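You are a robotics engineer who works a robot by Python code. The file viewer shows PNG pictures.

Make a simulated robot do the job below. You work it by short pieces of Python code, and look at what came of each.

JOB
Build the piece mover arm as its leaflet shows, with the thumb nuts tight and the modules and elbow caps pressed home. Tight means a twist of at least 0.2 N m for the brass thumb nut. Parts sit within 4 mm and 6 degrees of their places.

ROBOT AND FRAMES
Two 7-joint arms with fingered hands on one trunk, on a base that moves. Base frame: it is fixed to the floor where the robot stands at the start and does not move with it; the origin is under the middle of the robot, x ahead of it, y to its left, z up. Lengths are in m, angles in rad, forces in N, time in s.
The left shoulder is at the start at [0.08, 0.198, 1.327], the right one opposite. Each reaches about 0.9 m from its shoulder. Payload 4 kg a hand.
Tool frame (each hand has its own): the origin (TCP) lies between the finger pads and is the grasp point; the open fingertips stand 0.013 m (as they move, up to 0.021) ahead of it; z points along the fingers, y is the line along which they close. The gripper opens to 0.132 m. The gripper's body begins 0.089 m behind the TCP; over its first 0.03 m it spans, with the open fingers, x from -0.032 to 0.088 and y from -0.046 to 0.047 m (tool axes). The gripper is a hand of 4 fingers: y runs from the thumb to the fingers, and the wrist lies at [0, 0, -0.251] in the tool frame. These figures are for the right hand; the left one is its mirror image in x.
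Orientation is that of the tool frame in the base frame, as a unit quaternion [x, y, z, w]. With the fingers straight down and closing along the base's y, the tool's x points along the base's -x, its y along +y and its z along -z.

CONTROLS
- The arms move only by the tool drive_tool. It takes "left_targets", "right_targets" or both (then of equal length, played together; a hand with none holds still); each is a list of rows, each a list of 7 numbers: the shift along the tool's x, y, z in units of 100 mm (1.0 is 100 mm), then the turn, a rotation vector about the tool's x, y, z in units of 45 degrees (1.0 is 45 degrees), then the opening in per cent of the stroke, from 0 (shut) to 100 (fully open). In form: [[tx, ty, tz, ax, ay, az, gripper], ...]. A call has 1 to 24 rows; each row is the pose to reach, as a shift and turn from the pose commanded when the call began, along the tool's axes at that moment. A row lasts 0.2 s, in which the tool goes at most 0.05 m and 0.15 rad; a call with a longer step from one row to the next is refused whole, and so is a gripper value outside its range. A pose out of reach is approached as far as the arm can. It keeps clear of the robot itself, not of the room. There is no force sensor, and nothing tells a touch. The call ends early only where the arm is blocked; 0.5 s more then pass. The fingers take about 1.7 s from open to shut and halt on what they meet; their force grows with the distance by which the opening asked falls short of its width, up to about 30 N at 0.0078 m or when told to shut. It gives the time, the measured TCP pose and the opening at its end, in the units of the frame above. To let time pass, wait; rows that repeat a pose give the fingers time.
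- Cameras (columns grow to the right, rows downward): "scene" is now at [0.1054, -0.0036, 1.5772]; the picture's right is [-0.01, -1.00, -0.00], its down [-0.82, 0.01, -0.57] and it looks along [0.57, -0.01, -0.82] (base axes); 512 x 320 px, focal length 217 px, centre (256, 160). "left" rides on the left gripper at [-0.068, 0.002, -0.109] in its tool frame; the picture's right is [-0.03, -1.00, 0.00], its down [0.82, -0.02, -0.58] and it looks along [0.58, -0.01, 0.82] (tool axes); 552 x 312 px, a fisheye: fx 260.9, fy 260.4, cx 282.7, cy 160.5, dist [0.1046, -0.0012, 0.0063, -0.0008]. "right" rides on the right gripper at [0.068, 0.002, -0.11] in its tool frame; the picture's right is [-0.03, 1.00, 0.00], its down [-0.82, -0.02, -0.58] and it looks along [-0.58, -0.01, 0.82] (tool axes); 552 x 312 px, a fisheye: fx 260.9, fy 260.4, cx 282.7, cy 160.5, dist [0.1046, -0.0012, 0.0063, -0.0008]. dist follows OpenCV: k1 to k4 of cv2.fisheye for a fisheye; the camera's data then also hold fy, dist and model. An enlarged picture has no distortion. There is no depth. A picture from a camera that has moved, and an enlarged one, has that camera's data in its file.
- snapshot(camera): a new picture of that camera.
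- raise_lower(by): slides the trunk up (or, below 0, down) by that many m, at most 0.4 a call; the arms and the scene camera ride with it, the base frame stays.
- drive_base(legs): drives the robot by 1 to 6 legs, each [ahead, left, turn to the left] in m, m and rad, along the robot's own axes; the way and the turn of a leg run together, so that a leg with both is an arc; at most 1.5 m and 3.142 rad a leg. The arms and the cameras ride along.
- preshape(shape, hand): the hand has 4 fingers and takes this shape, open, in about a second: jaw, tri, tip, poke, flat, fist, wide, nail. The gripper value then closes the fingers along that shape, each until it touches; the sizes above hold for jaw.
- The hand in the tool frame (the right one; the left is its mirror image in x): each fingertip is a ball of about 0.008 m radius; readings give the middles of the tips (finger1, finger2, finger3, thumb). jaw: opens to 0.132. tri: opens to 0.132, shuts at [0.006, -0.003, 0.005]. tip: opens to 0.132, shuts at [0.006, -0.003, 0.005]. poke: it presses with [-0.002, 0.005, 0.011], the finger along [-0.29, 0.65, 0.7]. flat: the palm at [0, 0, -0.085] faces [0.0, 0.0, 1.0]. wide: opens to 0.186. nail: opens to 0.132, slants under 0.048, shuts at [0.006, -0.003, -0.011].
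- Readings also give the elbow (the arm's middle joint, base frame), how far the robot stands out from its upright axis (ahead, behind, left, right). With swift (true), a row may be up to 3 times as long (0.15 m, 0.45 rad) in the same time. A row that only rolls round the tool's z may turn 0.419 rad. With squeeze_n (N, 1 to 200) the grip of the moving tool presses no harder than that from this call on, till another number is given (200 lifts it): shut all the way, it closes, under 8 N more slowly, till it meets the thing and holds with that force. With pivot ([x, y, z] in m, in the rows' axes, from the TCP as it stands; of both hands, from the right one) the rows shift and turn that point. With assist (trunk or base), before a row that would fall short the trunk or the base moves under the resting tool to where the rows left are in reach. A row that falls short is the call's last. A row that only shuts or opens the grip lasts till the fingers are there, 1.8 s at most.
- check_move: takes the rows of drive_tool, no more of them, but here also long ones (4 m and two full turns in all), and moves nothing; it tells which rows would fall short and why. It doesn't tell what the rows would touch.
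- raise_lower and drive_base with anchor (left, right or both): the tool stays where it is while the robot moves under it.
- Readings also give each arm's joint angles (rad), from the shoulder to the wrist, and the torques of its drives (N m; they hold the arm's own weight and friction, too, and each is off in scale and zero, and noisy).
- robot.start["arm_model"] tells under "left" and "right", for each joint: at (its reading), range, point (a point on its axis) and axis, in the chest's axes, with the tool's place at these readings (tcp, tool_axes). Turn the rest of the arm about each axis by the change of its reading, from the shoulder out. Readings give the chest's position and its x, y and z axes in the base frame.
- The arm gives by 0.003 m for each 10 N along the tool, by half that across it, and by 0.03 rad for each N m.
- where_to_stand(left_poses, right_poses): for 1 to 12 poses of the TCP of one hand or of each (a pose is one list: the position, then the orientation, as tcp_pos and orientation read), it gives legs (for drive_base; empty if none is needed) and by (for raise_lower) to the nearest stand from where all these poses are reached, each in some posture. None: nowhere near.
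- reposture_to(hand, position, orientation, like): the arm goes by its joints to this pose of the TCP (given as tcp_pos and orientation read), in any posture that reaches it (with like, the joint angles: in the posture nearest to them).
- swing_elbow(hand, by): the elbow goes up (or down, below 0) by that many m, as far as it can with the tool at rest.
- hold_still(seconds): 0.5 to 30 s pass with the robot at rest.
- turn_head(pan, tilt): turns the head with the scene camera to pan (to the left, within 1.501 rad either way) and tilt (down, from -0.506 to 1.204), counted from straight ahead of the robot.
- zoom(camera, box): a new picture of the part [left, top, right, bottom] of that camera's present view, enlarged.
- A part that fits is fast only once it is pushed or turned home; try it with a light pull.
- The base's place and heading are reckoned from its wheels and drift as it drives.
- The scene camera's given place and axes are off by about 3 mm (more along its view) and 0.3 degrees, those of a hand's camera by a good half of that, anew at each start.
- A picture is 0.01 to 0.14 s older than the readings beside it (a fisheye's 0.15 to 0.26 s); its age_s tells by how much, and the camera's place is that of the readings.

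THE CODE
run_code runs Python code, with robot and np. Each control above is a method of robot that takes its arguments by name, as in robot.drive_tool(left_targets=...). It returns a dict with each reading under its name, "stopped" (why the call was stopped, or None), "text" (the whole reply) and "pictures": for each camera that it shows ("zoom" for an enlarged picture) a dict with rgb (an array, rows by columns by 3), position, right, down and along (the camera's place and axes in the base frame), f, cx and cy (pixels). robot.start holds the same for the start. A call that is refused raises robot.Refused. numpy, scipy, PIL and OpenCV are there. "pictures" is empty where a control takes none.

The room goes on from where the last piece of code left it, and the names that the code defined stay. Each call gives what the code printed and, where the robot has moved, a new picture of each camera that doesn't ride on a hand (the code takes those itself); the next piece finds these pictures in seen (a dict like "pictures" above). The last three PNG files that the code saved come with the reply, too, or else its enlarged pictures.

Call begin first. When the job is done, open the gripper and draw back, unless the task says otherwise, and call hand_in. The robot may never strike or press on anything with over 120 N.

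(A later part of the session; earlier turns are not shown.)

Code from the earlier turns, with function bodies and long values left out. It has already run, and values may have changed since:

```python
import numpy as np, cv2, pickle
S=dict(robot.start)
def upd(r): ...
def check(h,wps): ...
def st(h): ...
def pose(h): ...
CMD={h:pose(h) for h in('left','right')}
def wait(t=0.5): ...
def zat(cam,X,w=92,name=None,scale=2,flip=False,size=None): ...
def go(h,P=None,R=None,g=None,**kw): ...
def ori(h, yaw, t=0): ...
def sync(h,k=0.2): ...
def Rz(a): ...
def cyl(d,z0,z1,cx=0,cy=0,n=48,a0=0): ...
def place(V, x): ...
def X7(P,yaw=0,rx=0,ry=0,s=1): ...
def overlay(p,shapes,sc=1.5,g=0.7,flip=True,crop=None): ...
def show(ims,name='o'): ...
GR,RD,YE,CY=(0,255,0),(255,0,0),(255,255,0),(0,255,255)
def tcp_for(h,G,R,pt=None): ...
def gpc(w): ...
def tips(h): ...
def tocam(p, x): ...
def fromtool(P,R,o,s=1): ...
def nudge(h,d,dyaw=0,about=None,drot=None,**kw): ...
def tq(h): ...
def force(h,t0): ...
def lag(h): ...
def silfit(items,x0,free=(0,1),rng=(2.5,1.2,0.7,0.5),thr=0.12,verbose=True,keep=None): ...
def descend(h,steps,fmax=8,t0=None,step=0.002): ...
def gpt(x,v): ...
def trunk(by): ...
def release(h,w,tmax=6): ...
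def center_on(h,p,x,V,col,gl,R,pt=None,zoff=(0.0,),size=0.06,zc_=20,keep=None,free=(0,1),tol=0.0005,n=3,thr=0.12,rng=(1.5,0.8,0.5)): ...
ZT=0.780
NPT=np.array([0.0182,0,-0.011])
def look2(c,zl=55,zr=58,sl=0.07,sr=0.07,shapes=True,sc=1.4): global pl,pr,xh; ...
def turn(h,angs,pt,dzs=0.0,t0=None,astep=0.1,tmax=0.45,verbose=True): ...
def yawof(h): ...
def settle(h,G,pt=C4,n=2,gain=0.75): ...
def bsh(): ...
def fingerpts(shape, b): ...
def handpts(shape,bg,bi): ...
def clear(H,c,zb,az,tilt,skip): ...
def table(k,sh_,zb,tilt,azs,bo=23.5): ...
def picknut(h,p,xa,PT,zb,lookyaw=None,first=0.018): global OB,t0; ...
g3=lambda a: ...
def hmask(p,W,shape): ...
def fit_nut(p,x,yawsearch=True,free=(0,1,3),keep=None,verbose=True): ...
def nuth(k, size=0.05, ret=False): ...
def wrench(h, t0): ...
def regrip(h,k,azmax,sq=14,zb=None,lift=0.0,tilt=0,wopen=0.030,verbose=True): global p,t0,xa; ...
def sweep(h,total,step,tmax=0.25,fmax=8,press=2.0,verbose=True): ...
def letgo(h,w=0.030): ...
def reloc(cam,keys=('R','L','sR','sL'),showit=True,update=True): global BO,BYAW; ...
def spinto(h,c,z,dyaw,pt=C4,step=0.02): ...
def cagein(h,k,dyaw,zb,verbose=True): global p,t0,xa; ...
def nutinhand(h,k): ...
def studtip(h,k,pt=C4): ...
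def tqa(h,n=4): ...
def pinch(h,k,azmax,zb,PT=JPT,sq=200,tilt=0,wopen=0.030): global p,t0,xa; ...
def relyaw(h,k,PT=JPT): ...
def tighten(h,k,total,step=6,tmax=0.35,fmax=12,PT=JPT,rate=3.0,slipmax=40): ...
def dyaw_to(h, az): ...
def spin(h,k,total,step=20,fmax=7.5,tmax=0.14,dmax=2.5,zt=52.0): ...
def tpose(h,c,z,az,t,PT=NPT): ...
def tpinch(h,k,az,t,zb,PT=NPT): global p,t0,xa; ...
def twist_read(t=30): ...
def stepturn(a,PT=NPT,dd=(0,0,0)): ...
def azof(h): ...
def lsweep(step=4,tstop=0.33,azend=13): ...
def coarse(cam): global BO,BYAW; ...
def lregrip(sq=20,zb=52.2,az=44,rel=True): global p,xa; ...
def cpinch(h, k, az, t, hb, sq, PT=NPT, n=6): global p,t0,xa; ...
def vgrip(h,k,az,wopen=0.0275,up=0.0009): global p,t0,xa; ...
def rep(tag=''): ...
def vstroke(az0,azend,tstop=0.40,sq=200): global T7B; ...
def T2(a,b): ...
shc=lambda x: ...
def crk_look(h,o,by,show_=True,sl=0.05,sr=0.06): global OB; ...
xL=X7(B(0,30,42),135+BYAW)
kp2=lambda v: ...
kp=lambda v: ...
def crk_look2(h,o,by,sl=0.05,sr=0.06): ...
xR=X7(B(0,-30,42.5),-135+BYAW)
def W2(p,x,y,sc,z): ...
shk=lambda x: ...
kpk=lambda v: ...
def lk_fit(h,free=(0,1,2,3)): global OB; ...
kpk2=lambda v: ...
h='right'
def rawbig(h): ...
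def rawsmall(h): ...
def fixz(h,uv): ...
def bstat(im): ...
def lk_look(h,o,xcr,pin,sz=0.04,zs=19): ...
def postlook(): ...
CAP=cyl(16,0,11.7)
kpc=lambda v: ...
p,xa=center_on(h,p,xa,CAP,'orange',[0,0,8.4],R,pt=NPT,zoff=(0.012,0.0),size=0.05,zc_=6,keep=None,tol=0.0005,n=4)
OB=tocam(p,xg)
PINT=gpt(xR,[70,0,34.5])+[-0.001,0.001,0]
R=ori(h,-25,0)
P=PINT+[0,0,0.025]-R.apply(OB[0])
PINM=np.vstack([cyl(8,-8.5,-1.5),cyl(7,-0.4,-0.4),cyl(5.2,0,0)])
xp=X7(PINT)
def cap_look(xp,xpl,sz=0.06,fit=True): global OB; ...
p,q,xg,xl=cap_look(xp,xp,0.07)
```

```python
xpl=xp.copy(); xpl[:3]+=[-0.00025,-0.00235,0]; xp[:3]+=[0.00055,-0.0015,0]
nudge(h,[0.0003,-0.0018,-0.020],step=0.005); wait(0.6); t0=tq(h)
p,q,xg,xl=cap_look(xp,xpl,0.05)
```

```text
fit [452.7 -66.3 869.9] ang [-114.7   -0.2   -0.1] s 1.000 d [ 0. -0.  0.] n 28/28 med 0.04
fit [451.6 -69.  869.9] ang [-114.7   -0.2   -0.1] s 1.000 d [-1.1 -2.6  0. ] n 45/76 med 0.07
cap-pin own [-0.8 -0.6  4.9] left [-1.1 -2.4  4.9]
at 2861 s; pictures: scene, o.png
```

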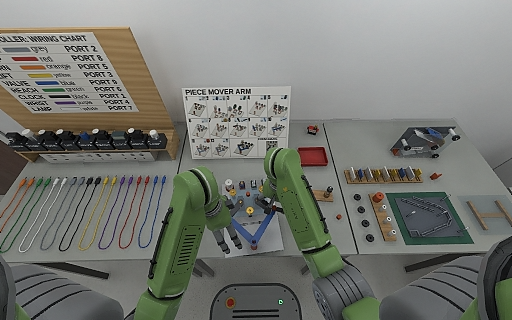

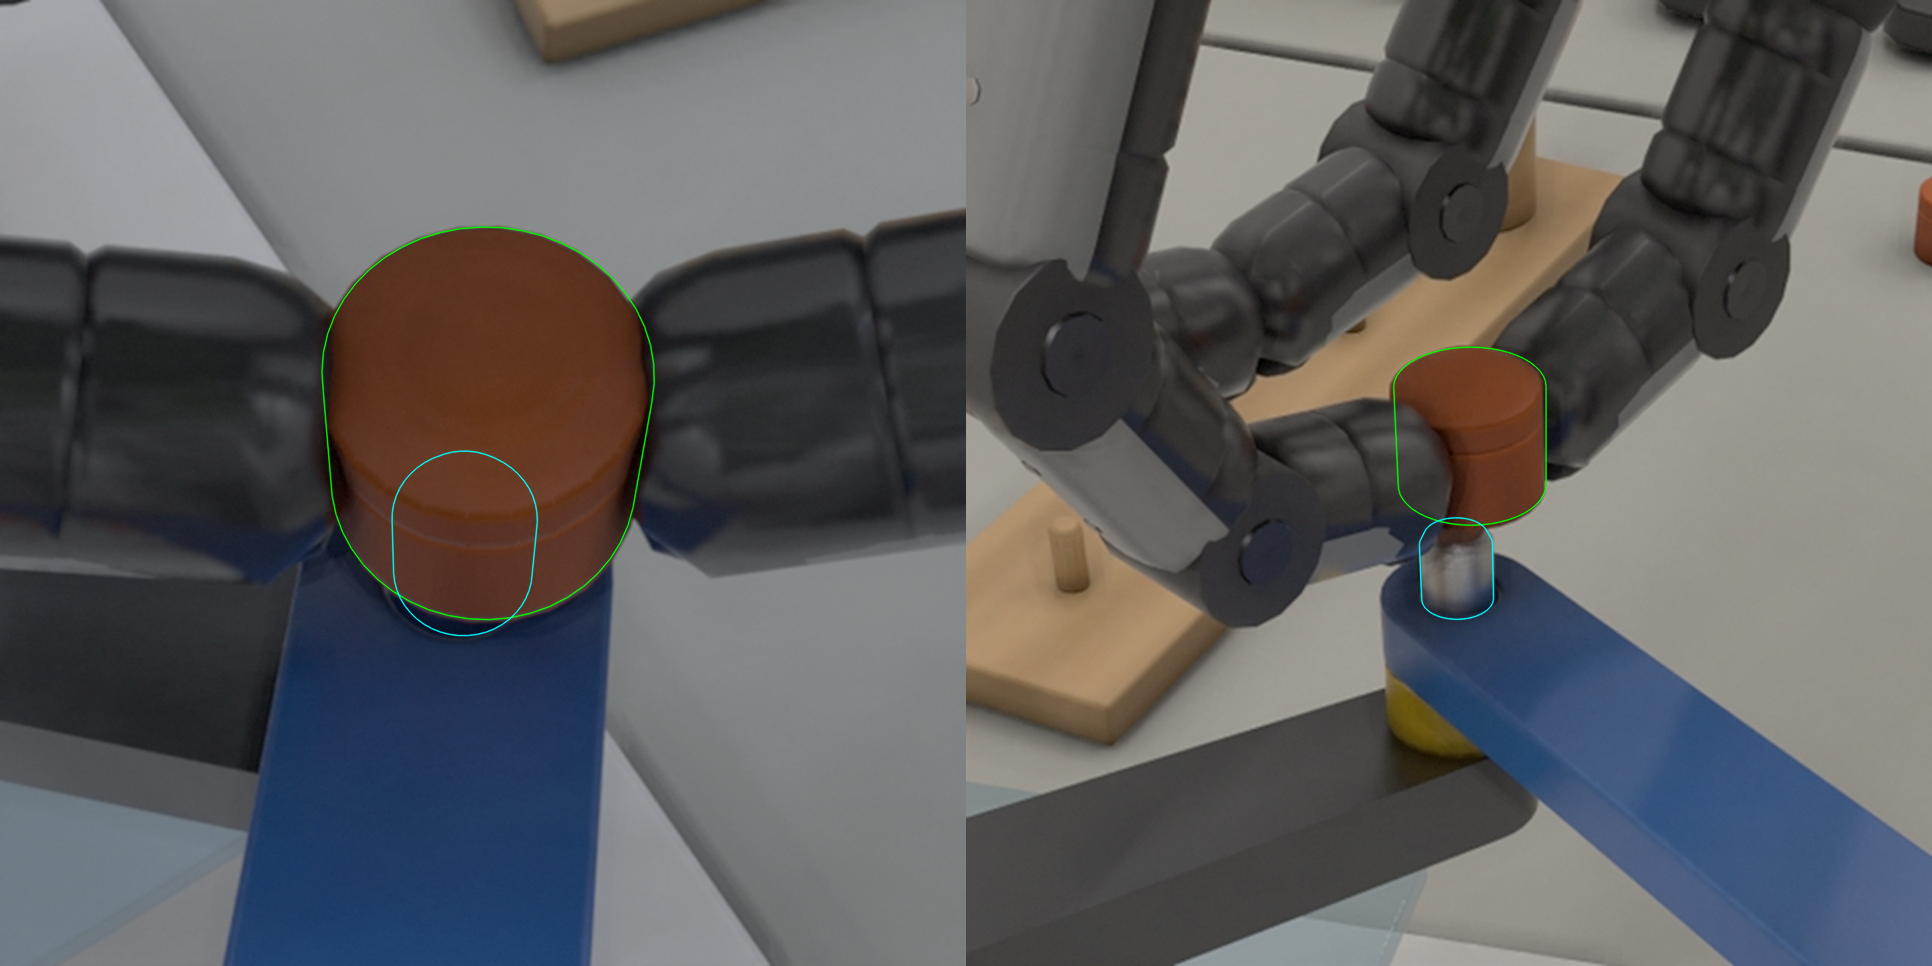

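```python
nudge(h,[0.001,0.0005,-0.003],step=0.002); wait(0.6); print(force(h,t0))
p,q,xg,xl=cap_look(xp,xpl,0.05)
```

```text
[ 0.2614  0.16   -0.4354]
fit [453.5 -66.6 866.7] ang [-114.6   -0.1   -0. ] s 1.000 d [-0. -0.  0.] n 28/28 med 0.05
fit [452.6 -69.5 866.7] ang [-114.6   -0.1   -0. ] s 1.000 d [-0.9 -2.9  0. ] n 44/74 med 0.09
cap-pin own [ 0.  -0.8  1.7] left [-0.1 -2.8  1.7]
at 2862 s; pictures: scene, o.png
```

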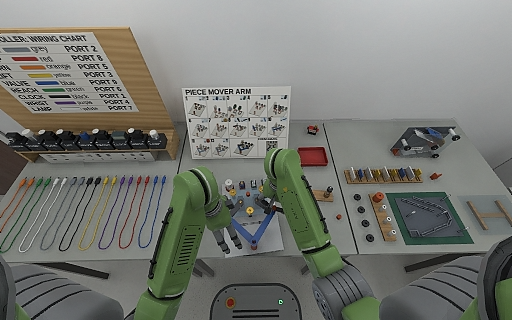

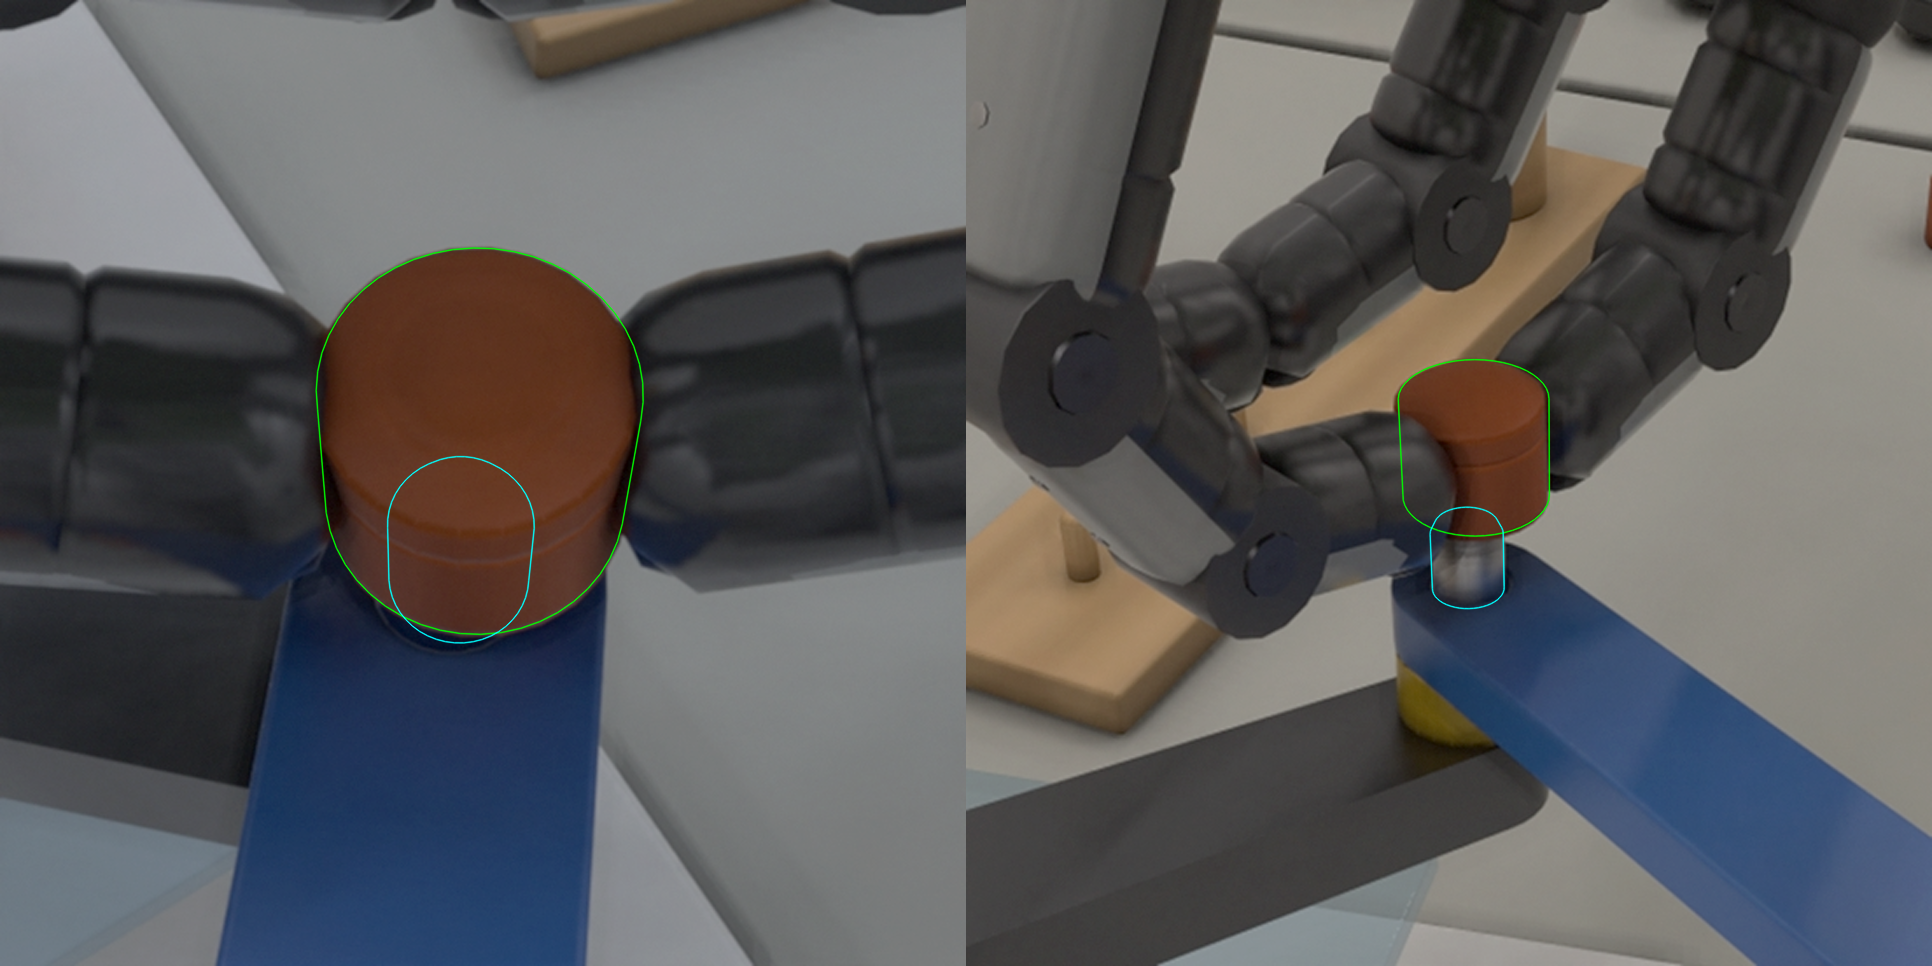

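```python
nudge(h,[0.0005,0.0008,-0.0007],step=0.002); wait(0.6); print(force(h,t0))
descend(h,[-0.001]*6,fmax=2.5,t0=t0)
p,q,xg,xl=cap_look(xp,xpl,0.05); print(tips(h))
```

```text
[ 0.1527  0.206  -0.2658]
z 74.0 lag [-1.  -0.4  0.7] F [ 0.3  0.2 -0.2]
z 72.8 lag [-1.6 -1.8  0.5] F [ 0.2  0.1 -0.4]
z 72.5 lag [-0.9 -2.2  1.2] F [ 0.3  0.  -0.4]
z 70.9 lag [-1.4 -2.6  0.6] F [ 0.2 -0.  -0.1]
z 69.9 lag [-2.1 -2.3  0.6] F [ 0.2  0.  -0.2]
z 67.5 lag [-1.4 -1.3 -0.8] F [ 0.  -0.1 -0.3]
fit [453.6 -65.8 859.5] ang [-114.6   -0.1   -0.1] s 1.000 d [-0.4 -0.6  0. ] n 22/28 med 0.06
fit [453.9 -70.3 859.5] ang [-114.6   -0.1   -0.1] s 1.000 d [ 0.3 -4.5  0. ] n 33/74 med 0.16
cap-pin own [ 0.1 -0.  -5.5] left [ 1.1 -3.7 -5.5]
[[17.5, 11.0, -10.1], [-18.3, 5.8, -11.3], [-18.0, -6.5, -11.0], [17.5, -11.3, -11.0]]
at 2869 s; pictures: scene, o.png
```

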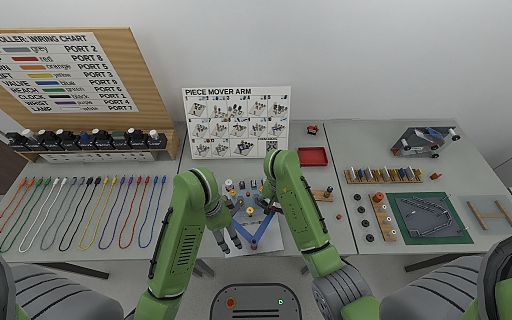

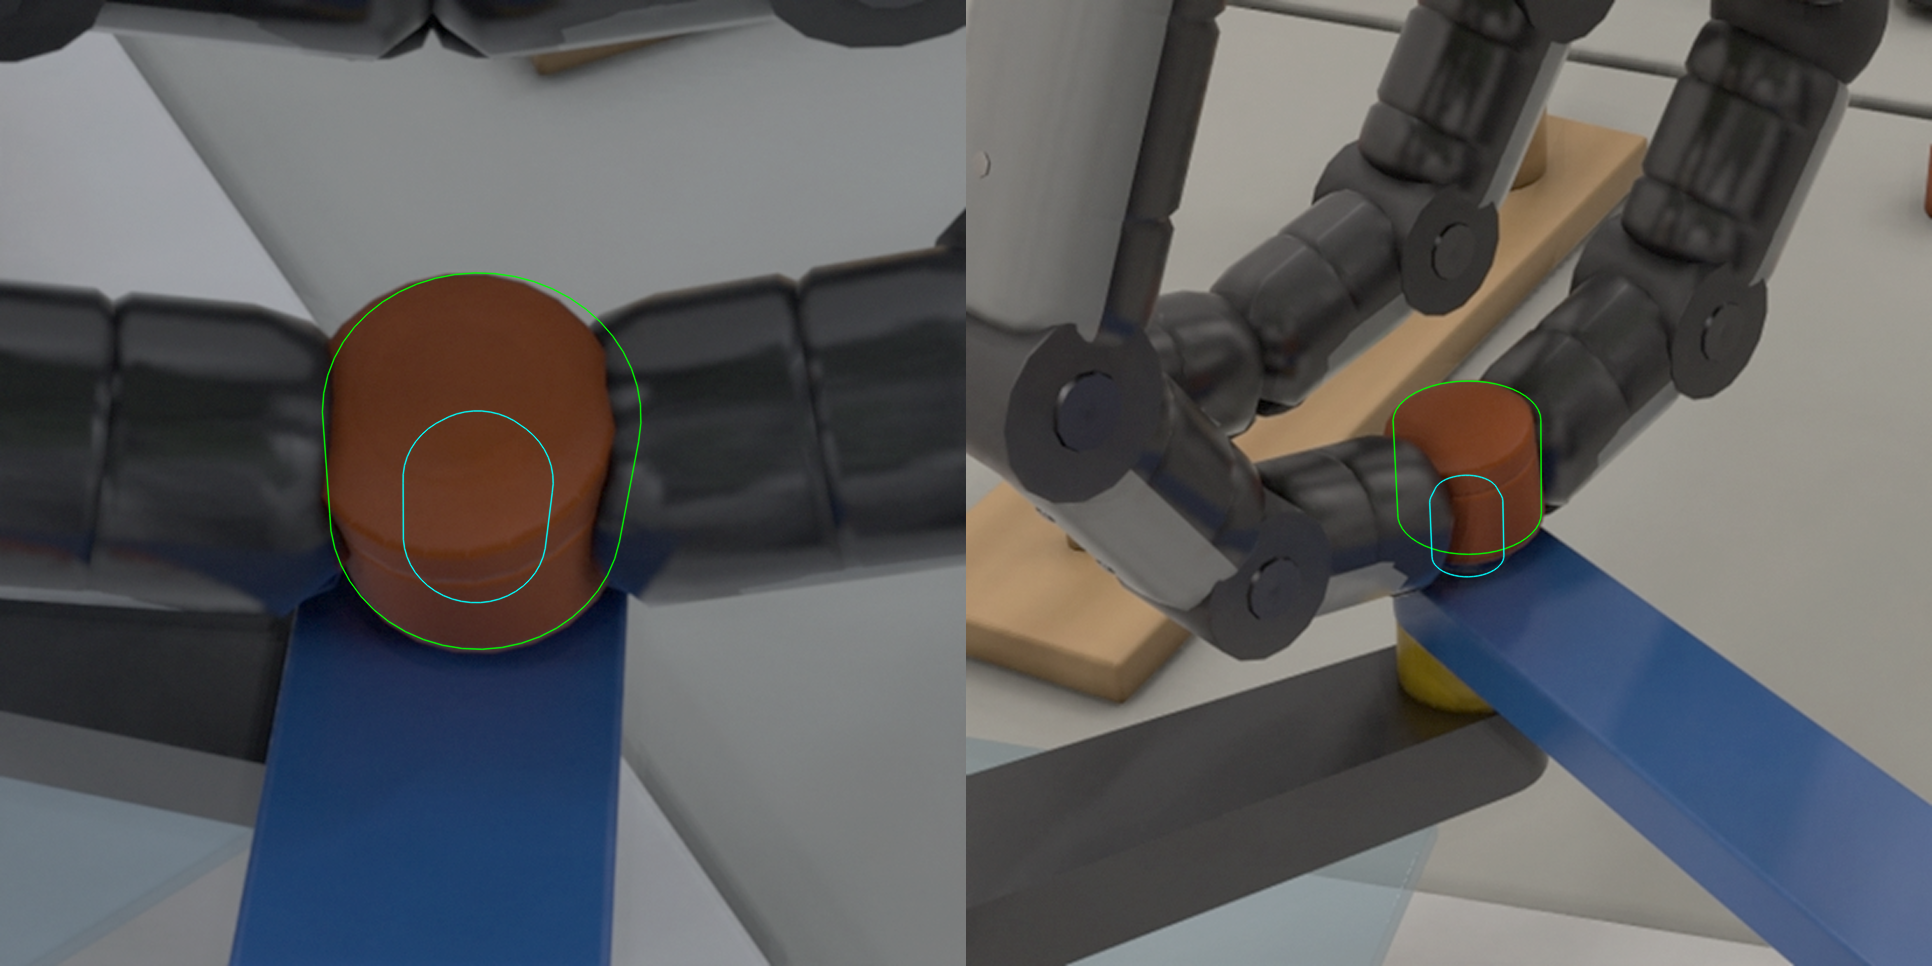

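```python
descend(h,[-0.001]*2,fmax=2.0,t0=t0)
p,q,xg,xl=cap_look(xp,xpl,0.05); print(tips(h))
```

```text
z 68.4 lag [-2.  -1.4  1.1] F [-0.3 -0.5 -0.4]
z 66.5 lag [-1.8 -0.4  0.2] F [-0.3 -0.2 -0.4]
fit [453.4 -65.8 857.6] ang [-114.7   -0.1   -0.1] s 1.000 d [-0.  -0.2  0. ] n 23/28 med 0.07
fit [453.4 -69.9 857.6] ang [-114.7   -0.1   -0.1] s 1.000 d [ 0. -4.  0.] n 35/74 med 0.20
cap-pin own [-0.2 -0.1 -7.4] left [ 0.7 -3.2 -7.4]
[[17.5, 11.0, -10.1], [-18.3, 5.8, -11.3], [-18.0, -6.5, -11.0], [17.5, -11.3, -11.0]]
at 2871 s; pictures: scene, o.png
```

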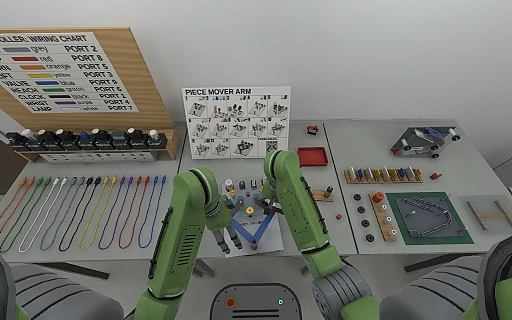

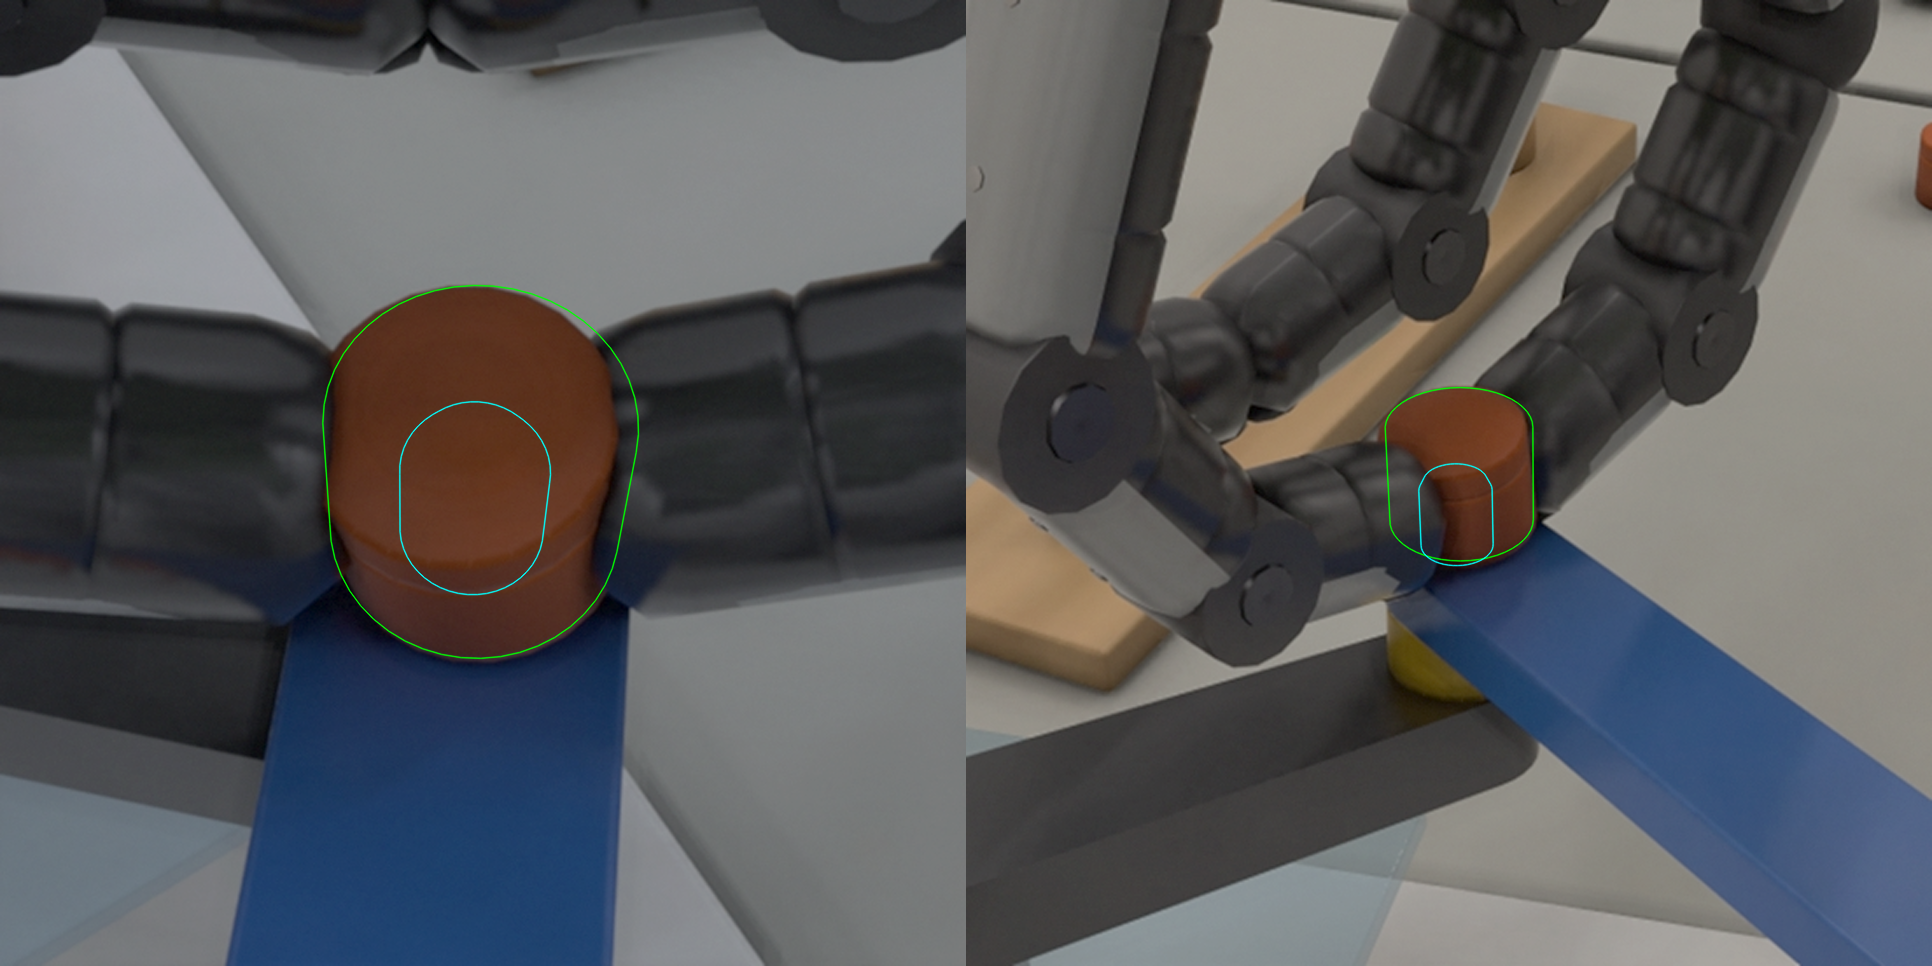

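```python
release(h,0.026)
nudge(h,[0,0,0.012],step=0.004); nudge(h,[0,0,0.025],step=0.01); wait(0.6)
xcR=X7(xp[:3]-[0,0,0.008]); xcRl=X7(xpl[:3]-[0,0,0.008])
q=zat('left',xpl[:3]-[0,0,0.005],size=0.05); p=zat(h,xp[:3],size=0.05)
y=silfit([(q,CAP,'orange')],xcRl,(0,2),rng=(3,1.5,0.8,0.5)); xcR=silfit([(p,CAP,'orange')],xcR,(0,1))
capR0=q
show([overlay(p,[(place(CAP,xcR),GR)],1.75),overlay(q,[],1.75)],'o')
```

```text
released after 0 [[18.7, 20.4, -11.1], [-18.0, 20.8, -11.3], [-18.3, -21.1, -11.1], [18.3, -20.7, -10.2]]
fit [452.4 -66.6 858.2] ang [0. 0. 0.] s 1.000 d [-0.3  0.   1.2] n 74/74 med 0.04
fit [453.4 -65.6 857. ] ang [0. 0. 0.] s 1.000 d [-0.1  0.2  0. ] n 58/58 med 0.06
at 2875 s; pictures: scene, o.png
```

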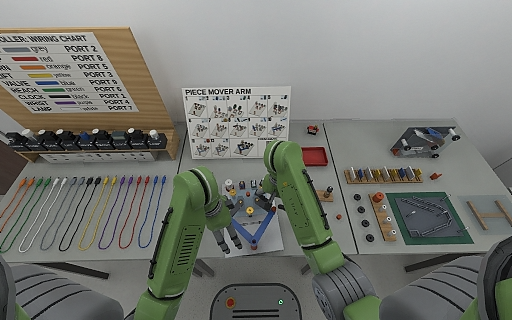

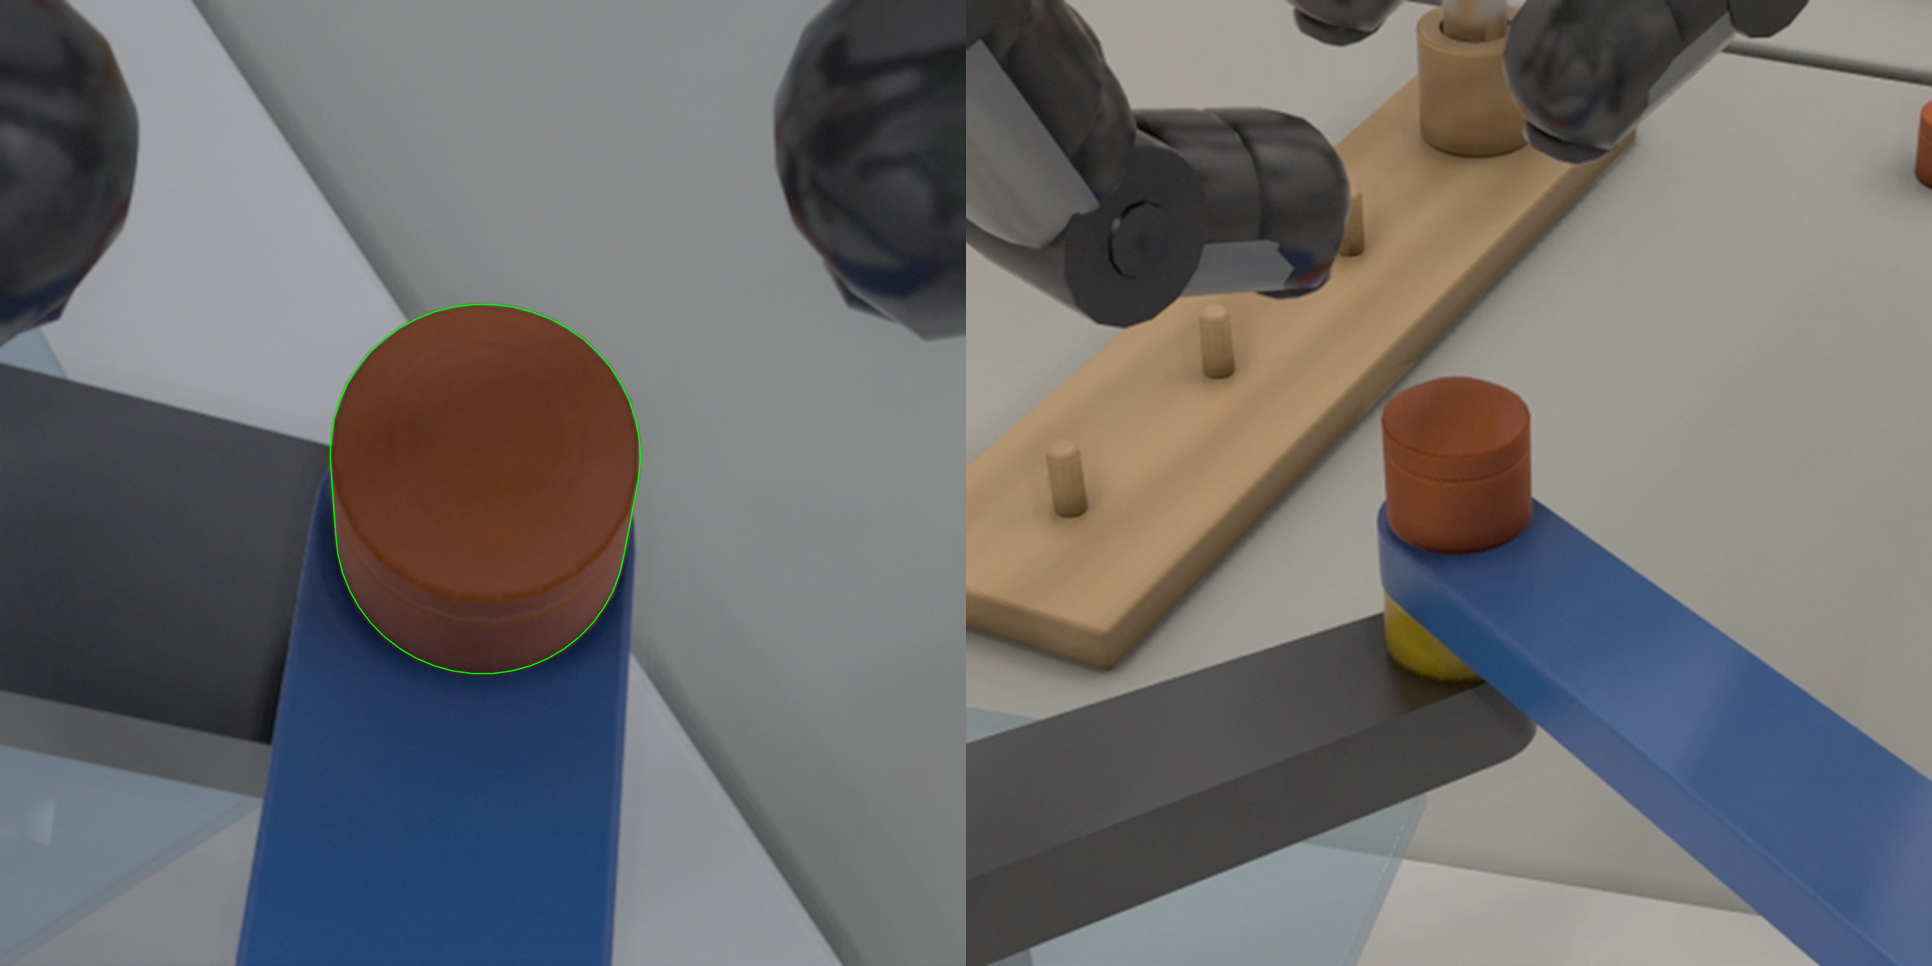

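```python
go(h,[CMD[h][0][0],CMD[h][0][1],0.92],step=0.015); R=ori(h,0,0)
go('left',[0.345,0.215,0.925],ori('left',-50,8),step=0.025)
go(h,[0.47,-0.18,0.91],R,step=0.02); go(h,g=gpc(0.028))
go(h,[0.465,-0.30,0.89],R,step=0.02); wait(); sync(h,0.4)
go(h,tcp_for(h,[0.447,-0.304,ZT+0.0075+0.035],R,NPT),R,step=0.012); wait(0.8); st(h); print(tips(h))
xb=X7([0.447,-0.304,ZT])
p=zat(h,xb[:3]+[0,0,0.005],size=0.05); xb=silfit([(p,CAP,'orange')],xb,(0,1),rng=(4,2,1,0.5))
q=zat(h,[0.49,-0.295,ZT+0.01],size=0.16)
show([overlay(p,[(place(CAP,xb),GR)],1.5),overlay(q,[],1.5)],'o')
```

```text
["left hand out of reach, approached as far as the arm can: row 6 (row 6: the arm would meet the robot's body; short by 0.025 m and 0.07 rad)"]
right t=2885.0 [ 0.4639 -0.3064  0.8113] z [ 0.0016 -0.0042 -1.    ] yaw -0.2 w 0.0269 q [ 0.326 -0.49   0.997  1.25   2.372  2.183  0.482]
[[18.7, 20.4, -11.1], [-18.0, 21.9, -10.4], [-18.5, -22.3, -10.2], [18.1, -21.4, -9.7]]
few edges 5
at 2885 s; pictures: scene, o.png
```

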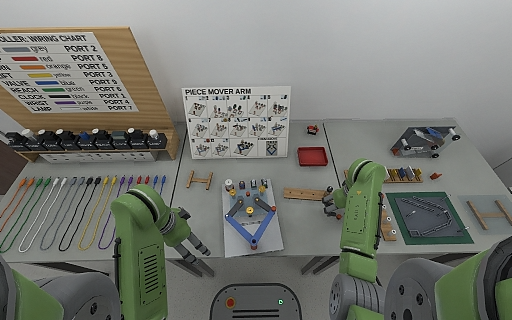

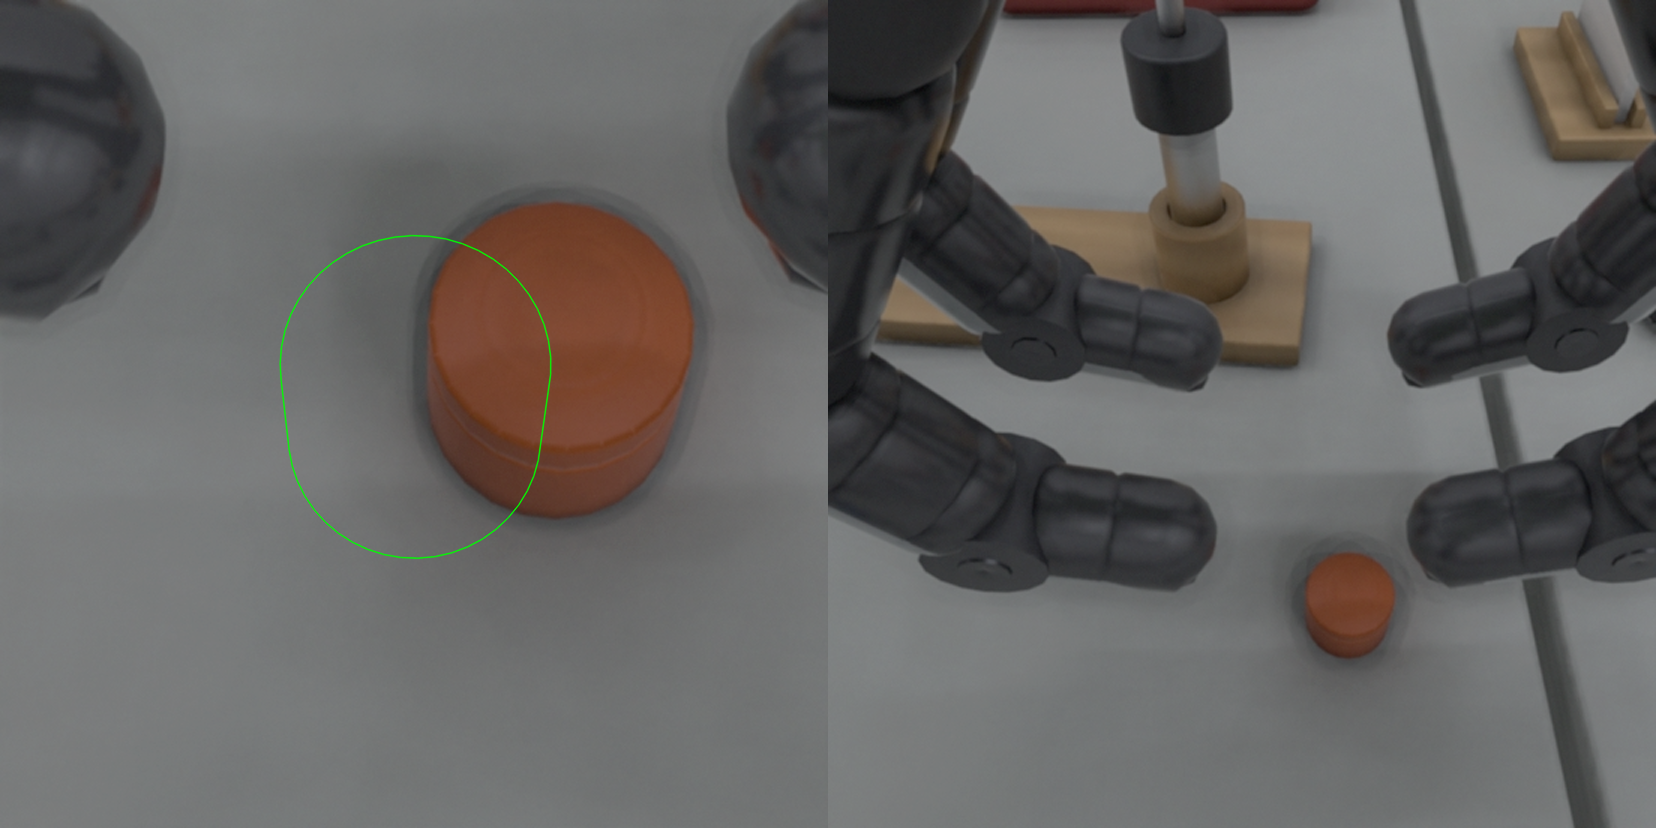

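```python
print('rack corner',W2(q,1297-828,366,1.5,ZT), W2(q,885-828,340,1.5,ZT))
c_=W2(p,561,325,1.5,ZT+0.0117)/1000; xb=X7([c_[0],c_[1],ZT]); xb=silfit([(p,CAP,'orange')],xb,(0,1),rng=(2,1,0.5))
st('left'); print(lag('left')); sync('left',0.3)
p,xb=center_on(h,p,xb,CAP,'orange',[0,0,8.4],R,pt=NPT,zoff=(0.012,0.001),size=0.05,zc_=6,keep=None,tol=0.0005,n=4)
q=zat(h,[0.48,-0.305,ZT+0.01],size=0.14)
show([overlay(p,[(place(CAP,xb),GR)],1.5),overlay(q,[],1.5)],'o'); st(h); print(tips(h))
```

```text
rack corner [ 511.1939 -304.6388  780.    ] [ 521.496  -205.0454  780.    ]
fit [ 449.2 -312.8  780. ] ang [0. 0. 0.] s 1.000 d [ 0.2 -0.   0. ] n 60/60 med 0.11
left t=2885.0 [0.353  0.1924 0.9257] z [ 0.0816 -0.1133 -0.9902] yaw 126.1 w 0.1317 q [ 0.106 -0.972  1.023  2.018  2.173  2.648 -0.52 ]
[ 2.1524  1.1077 -0.3   ]
err [ 0.8  0.2 -0.5] [ 449.4 -312.2  780. ]
err [-0.  -0.6 -0.6] [ 449.1 -312.1  780. ]
err [-0.7 -0.4  0.2] [ 448.9 -312.5  780. ]
err [ 0.3  0.  -0.2] [ 449.4 -312.4  780. ]
right t=2891.4 [ 0.4668 -0.3126  0.7773] z [-0.0002 -0.002  -1.    ] yaw 0.3 w 0.0269 q [ 0.344 -0.426  0.892  1.208  2.445  2.059  0.527]
[[18.7, 20.4, -11.1], [-17.4, 21.8, -10.8], [-18.5, -22.3, -10.2], [18.1, -21.4, -9.7]]
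at 2891 s; pictures: scene, o.png
```

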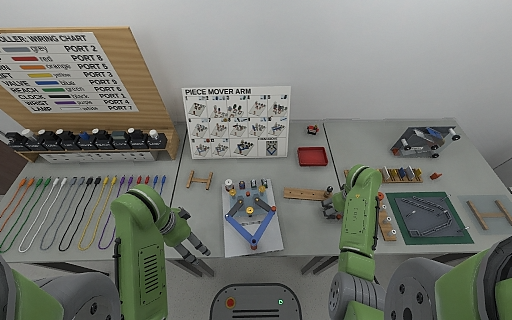

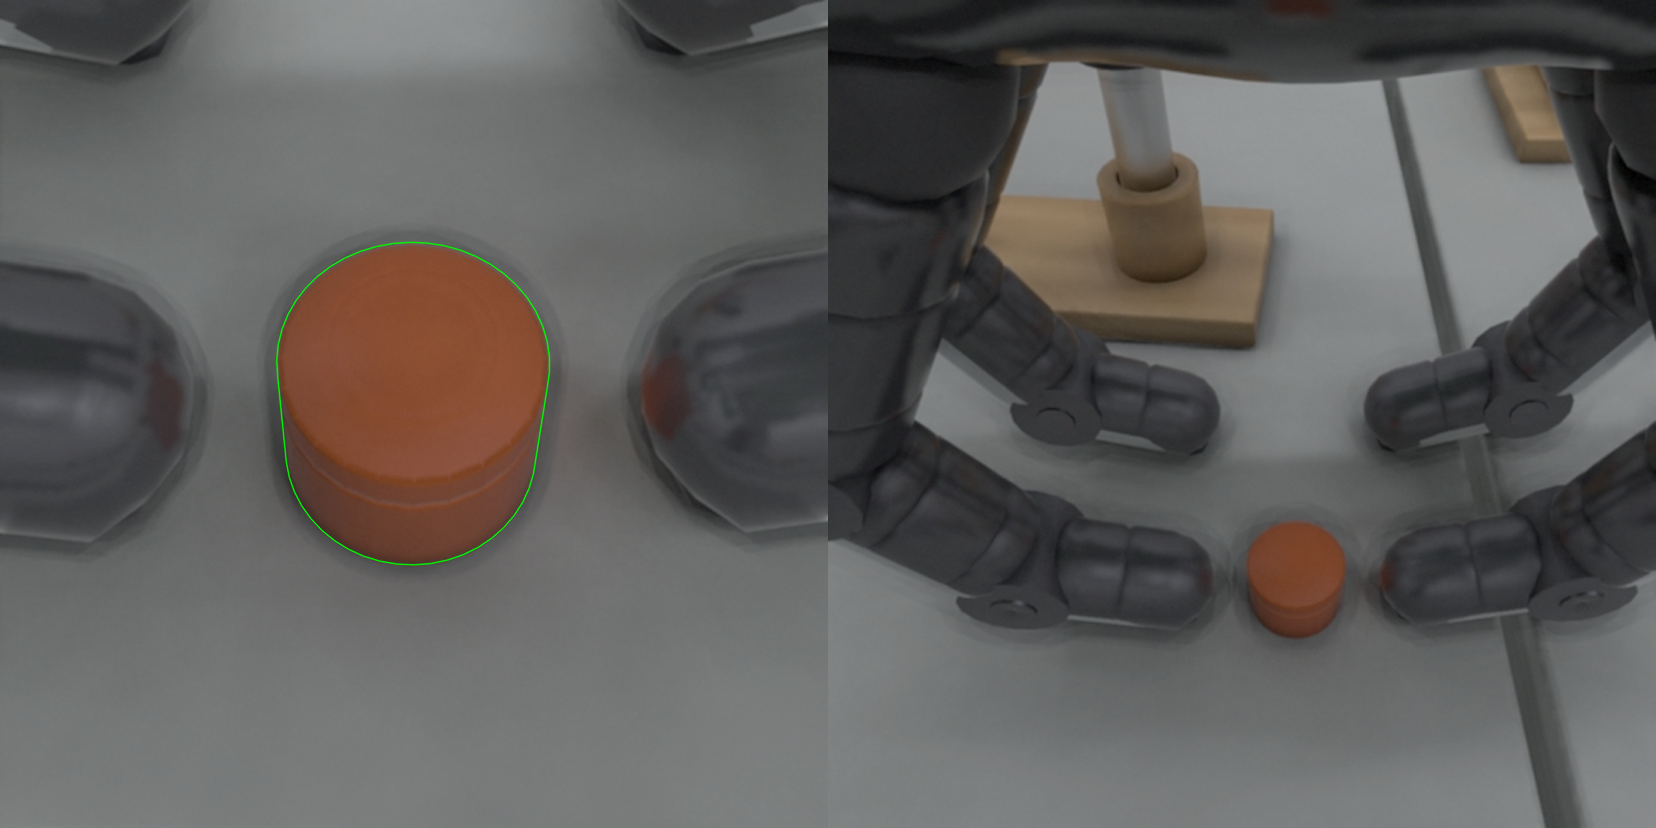

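```python
go(h,g=0,squeeze_n=10); wait(1.5); print(tips(h),S[h+'_grip_width'])
nudge(h,[0,0,0.004],step=0.002); nudge(h,[0,0,0.026],step=0.006); wait(0.6); print(tips(h))
xg=xb.copy(); xg[2]+=0.030
p=zat(h,xg[:3]+[0,0,0.006],size=0.05); xg=silfit([(p,CAP,'orange')],xg,(0,1),keep=lambda v:abs(v[1])<6.5); OB=tocam(p,xg); print(OB[0]*1000)
go('left',[0.385,0.25,0.925],ori('left',-62,10),step=0.02); st('left')
PINT=gpt(xL,[70,0,27.5])+[0.0003,0.001,0.0005]; print(PINT)
R=ori(h,-20,0); P=PINT+[0,0,0.025]-R.apply(OB[0])
print(check(h,[([0.46,-0.31,0.90],CMD[h][1]),([0.46,-0.10,0.915],R),([P[0],P[1],0.915],R),(P-[0,0,0.035],R)]))
show([overlay(p,[(place(CAP,xg),GR),(place(cyl(16,11.7,11.7),xg),YE)],1.5)],'o')
```

```text
[[18.0, 13.4, -11.3], [-17.5, 5.9, -11.3], [-18.5, -6.0, -10.7], [18.4, -14.2, -10.6]] 0.0051
[[18.0, 13.4, -11.3], [-17.5, 5.9, -11.3], [-18.5, -6.0, -10.7], [18.4, -14.2, -10.6]]
fit [ 450.9 -313.3  810. ] ang [0. 0. 0.] s 1.000 d [ 1.5 -0.9  0. ] n 28/28 med 0.08
[17.0929 -0.813  -2.6709]
["left hand out of reach, approached as far as the arm can: row 1 (row 1: the arm would meet the robot's body; short by 0.017 m and 0.035 rad)"]
left t=2897.2 [0.353  0.1924 0.9257] z [ 0.0816 -0.1133 -0.9902] yaw 126.1 w 0.1317 q [ 0.106 -0.972  1.023  2.018  2.173  2.648 -0.52 ]
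[0.4361 0.0937 0.858 ]
every row is in reach
right fingertips at the last pose, as now bent (base frame): [[0.598, 0.112, 0.857], [0.632, 0.099, 0.857], [0.63, 0.087, 0.857], [0.594, 0.085, 0.857]]
at 2897 s; pictures: scene, o.png
```

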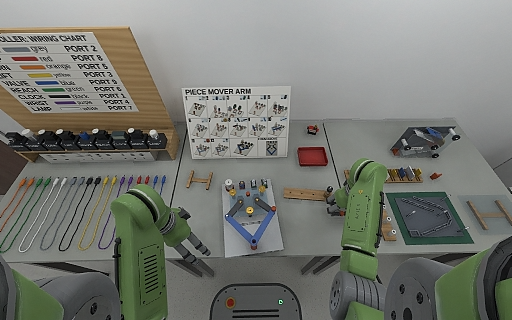

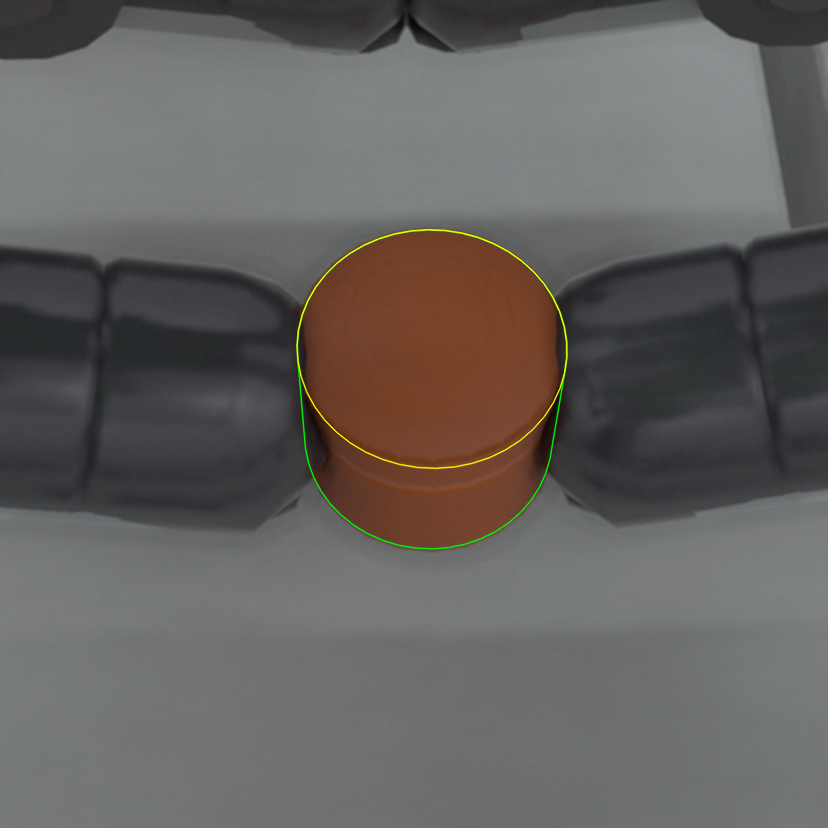

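```python
print([ (k,S[k]) for k in S if 'elbow' in k], S['chest position'])
PL,RL=pose('left')
for d in ([0.03,0,0],[0.04,0.02,0],[0,0,-0.02],[0.03,0.03,-0.02],[0.02,0.05,0]):
    print(d,check('left',[(PL+d,RL)])[:160])
print(check('left',[(PL+[0.05,0,0],RL),([0.41,0.255,0.92],ori('left',-68,10))])[:200])
```

```text
[('left_elbow', [0.1933, 0.1163, 1.057]), ('right_elbow', [0.4013, -0.2516, 1.041])] [0.2448, -0.0648, 1.32]
[0.03, 0, 0] every row is in reach
left fingertips at the last pose, as now bent (base frame): [[0.46, 0.141, 0.917], [0.485, 0.116, 0.922], [0.586, 0.224, 0.922], [0.56, 0.
[0.04, 0.02, 0] left hand would fall short: row 1 (row 1: the arm would meet the robot's body; short by 0.044 m and 0.0 rad; the last pose is in reach with the trunk moved by 0
[0, 0, -0.02] every row is in reach
left fingertips at the last pose, as now bent (base frame): [[0.431, 0.135, 0.897], [0.456, 0.11, 0.902], [0.557, 0.219, 0.902], [0.531, 0
[0.03, 0.03, -0.02] left hand would fall short: row 1 (row 1: the arm would meet the robot's body; short by 0.047 m and 0.0 rad; another posture of the arm reaches the last pose; w
[0.02, 0.05, 0] left hand would fall short: row 1 (row 1: the arm would meet the robot's body; short by 0.054 m and 0.0 rad; the last pose is in reach with the trunk moved by 0
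left hand would fall short: row 2 (row 2: the arm would meet the robot's body; short by 0.057 m and 0.227 rad; another posture of the arm reaches the last pose; with assist the robot looks for a place
at 2897 s; pictures: scene
```

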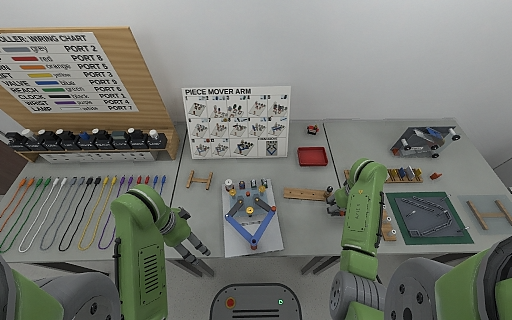

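```python
go('left',PL+[0.03,0,0],RL,step=0.015)
r=upd(robot.swing_elbow(hand='left',by=0.02)); print(r['stopped'],S['left_elbow']); st('left')
print(check('left',[([0.385,0.25,0.925],ori('left',-62,10))])[:200])
```

```text
None [0.2219, 0.1281, 1.0619]
left t=2898.8 [0.3811 0.1925 0.9269] z [ 0.0842 -0.1129 -0.99  ] yaw 126.0 w 0.1317 q [ 0.093 -0.901  1.08   1.881  2.19   2.625 -0.487]
left hand would fall short: row 1 (row 1: the arm would meet the robot's body; short by 0.054 m and 0.14 rad; the last pose is in reach with the trunk moved by 0.05 m; with assist the robot looks for
at 2899 s; pictures: scene
```

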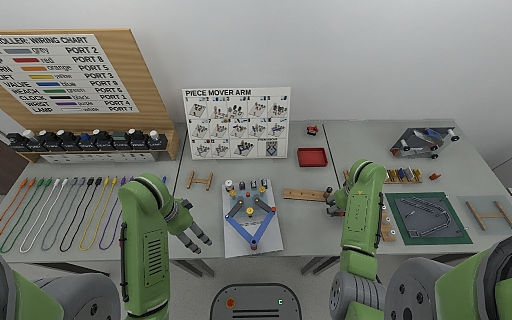

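```python
CMD['left']=pose('left')
trunk(0.05)
print(check('left',[(pose('left')[0]+[0.02,0,-0.05],pose('left')[1]),([0.385,0.25,0.925],ori('left',-62,10))])[:200])
print(check(h,[([0.46,-0.31,0.90],CMD[h][1]),([0.46,-0.10,0.915],R),([P[0],P[1],0.915],R),(P-[0,0,0.035],R)])[:200])
```

```text
left [-0.3734  0.1749 -3.2   ]
right [-0.4649 -0.5643 -1.2068]
chest [0.246, -0.0651, 1.3746]
every row is in reach
left fingertips at the last pose, as now bent (base frame): [[0.448, 0.207, 0.918], [0.47, 0.179, 0.924], [0.584, 0.272, 0.924], [0.562, 0.3, 0.917]]
every row is in reach
right fingertips at the last pose, as now bent (base frame): [[0.598, 0.111, 0.858], [0.632, 0.098, 0.858], [0.63, 0.086, 0.858], [0.593, 0.084, 0.858]]
at 2901 s; pictures: scene
```

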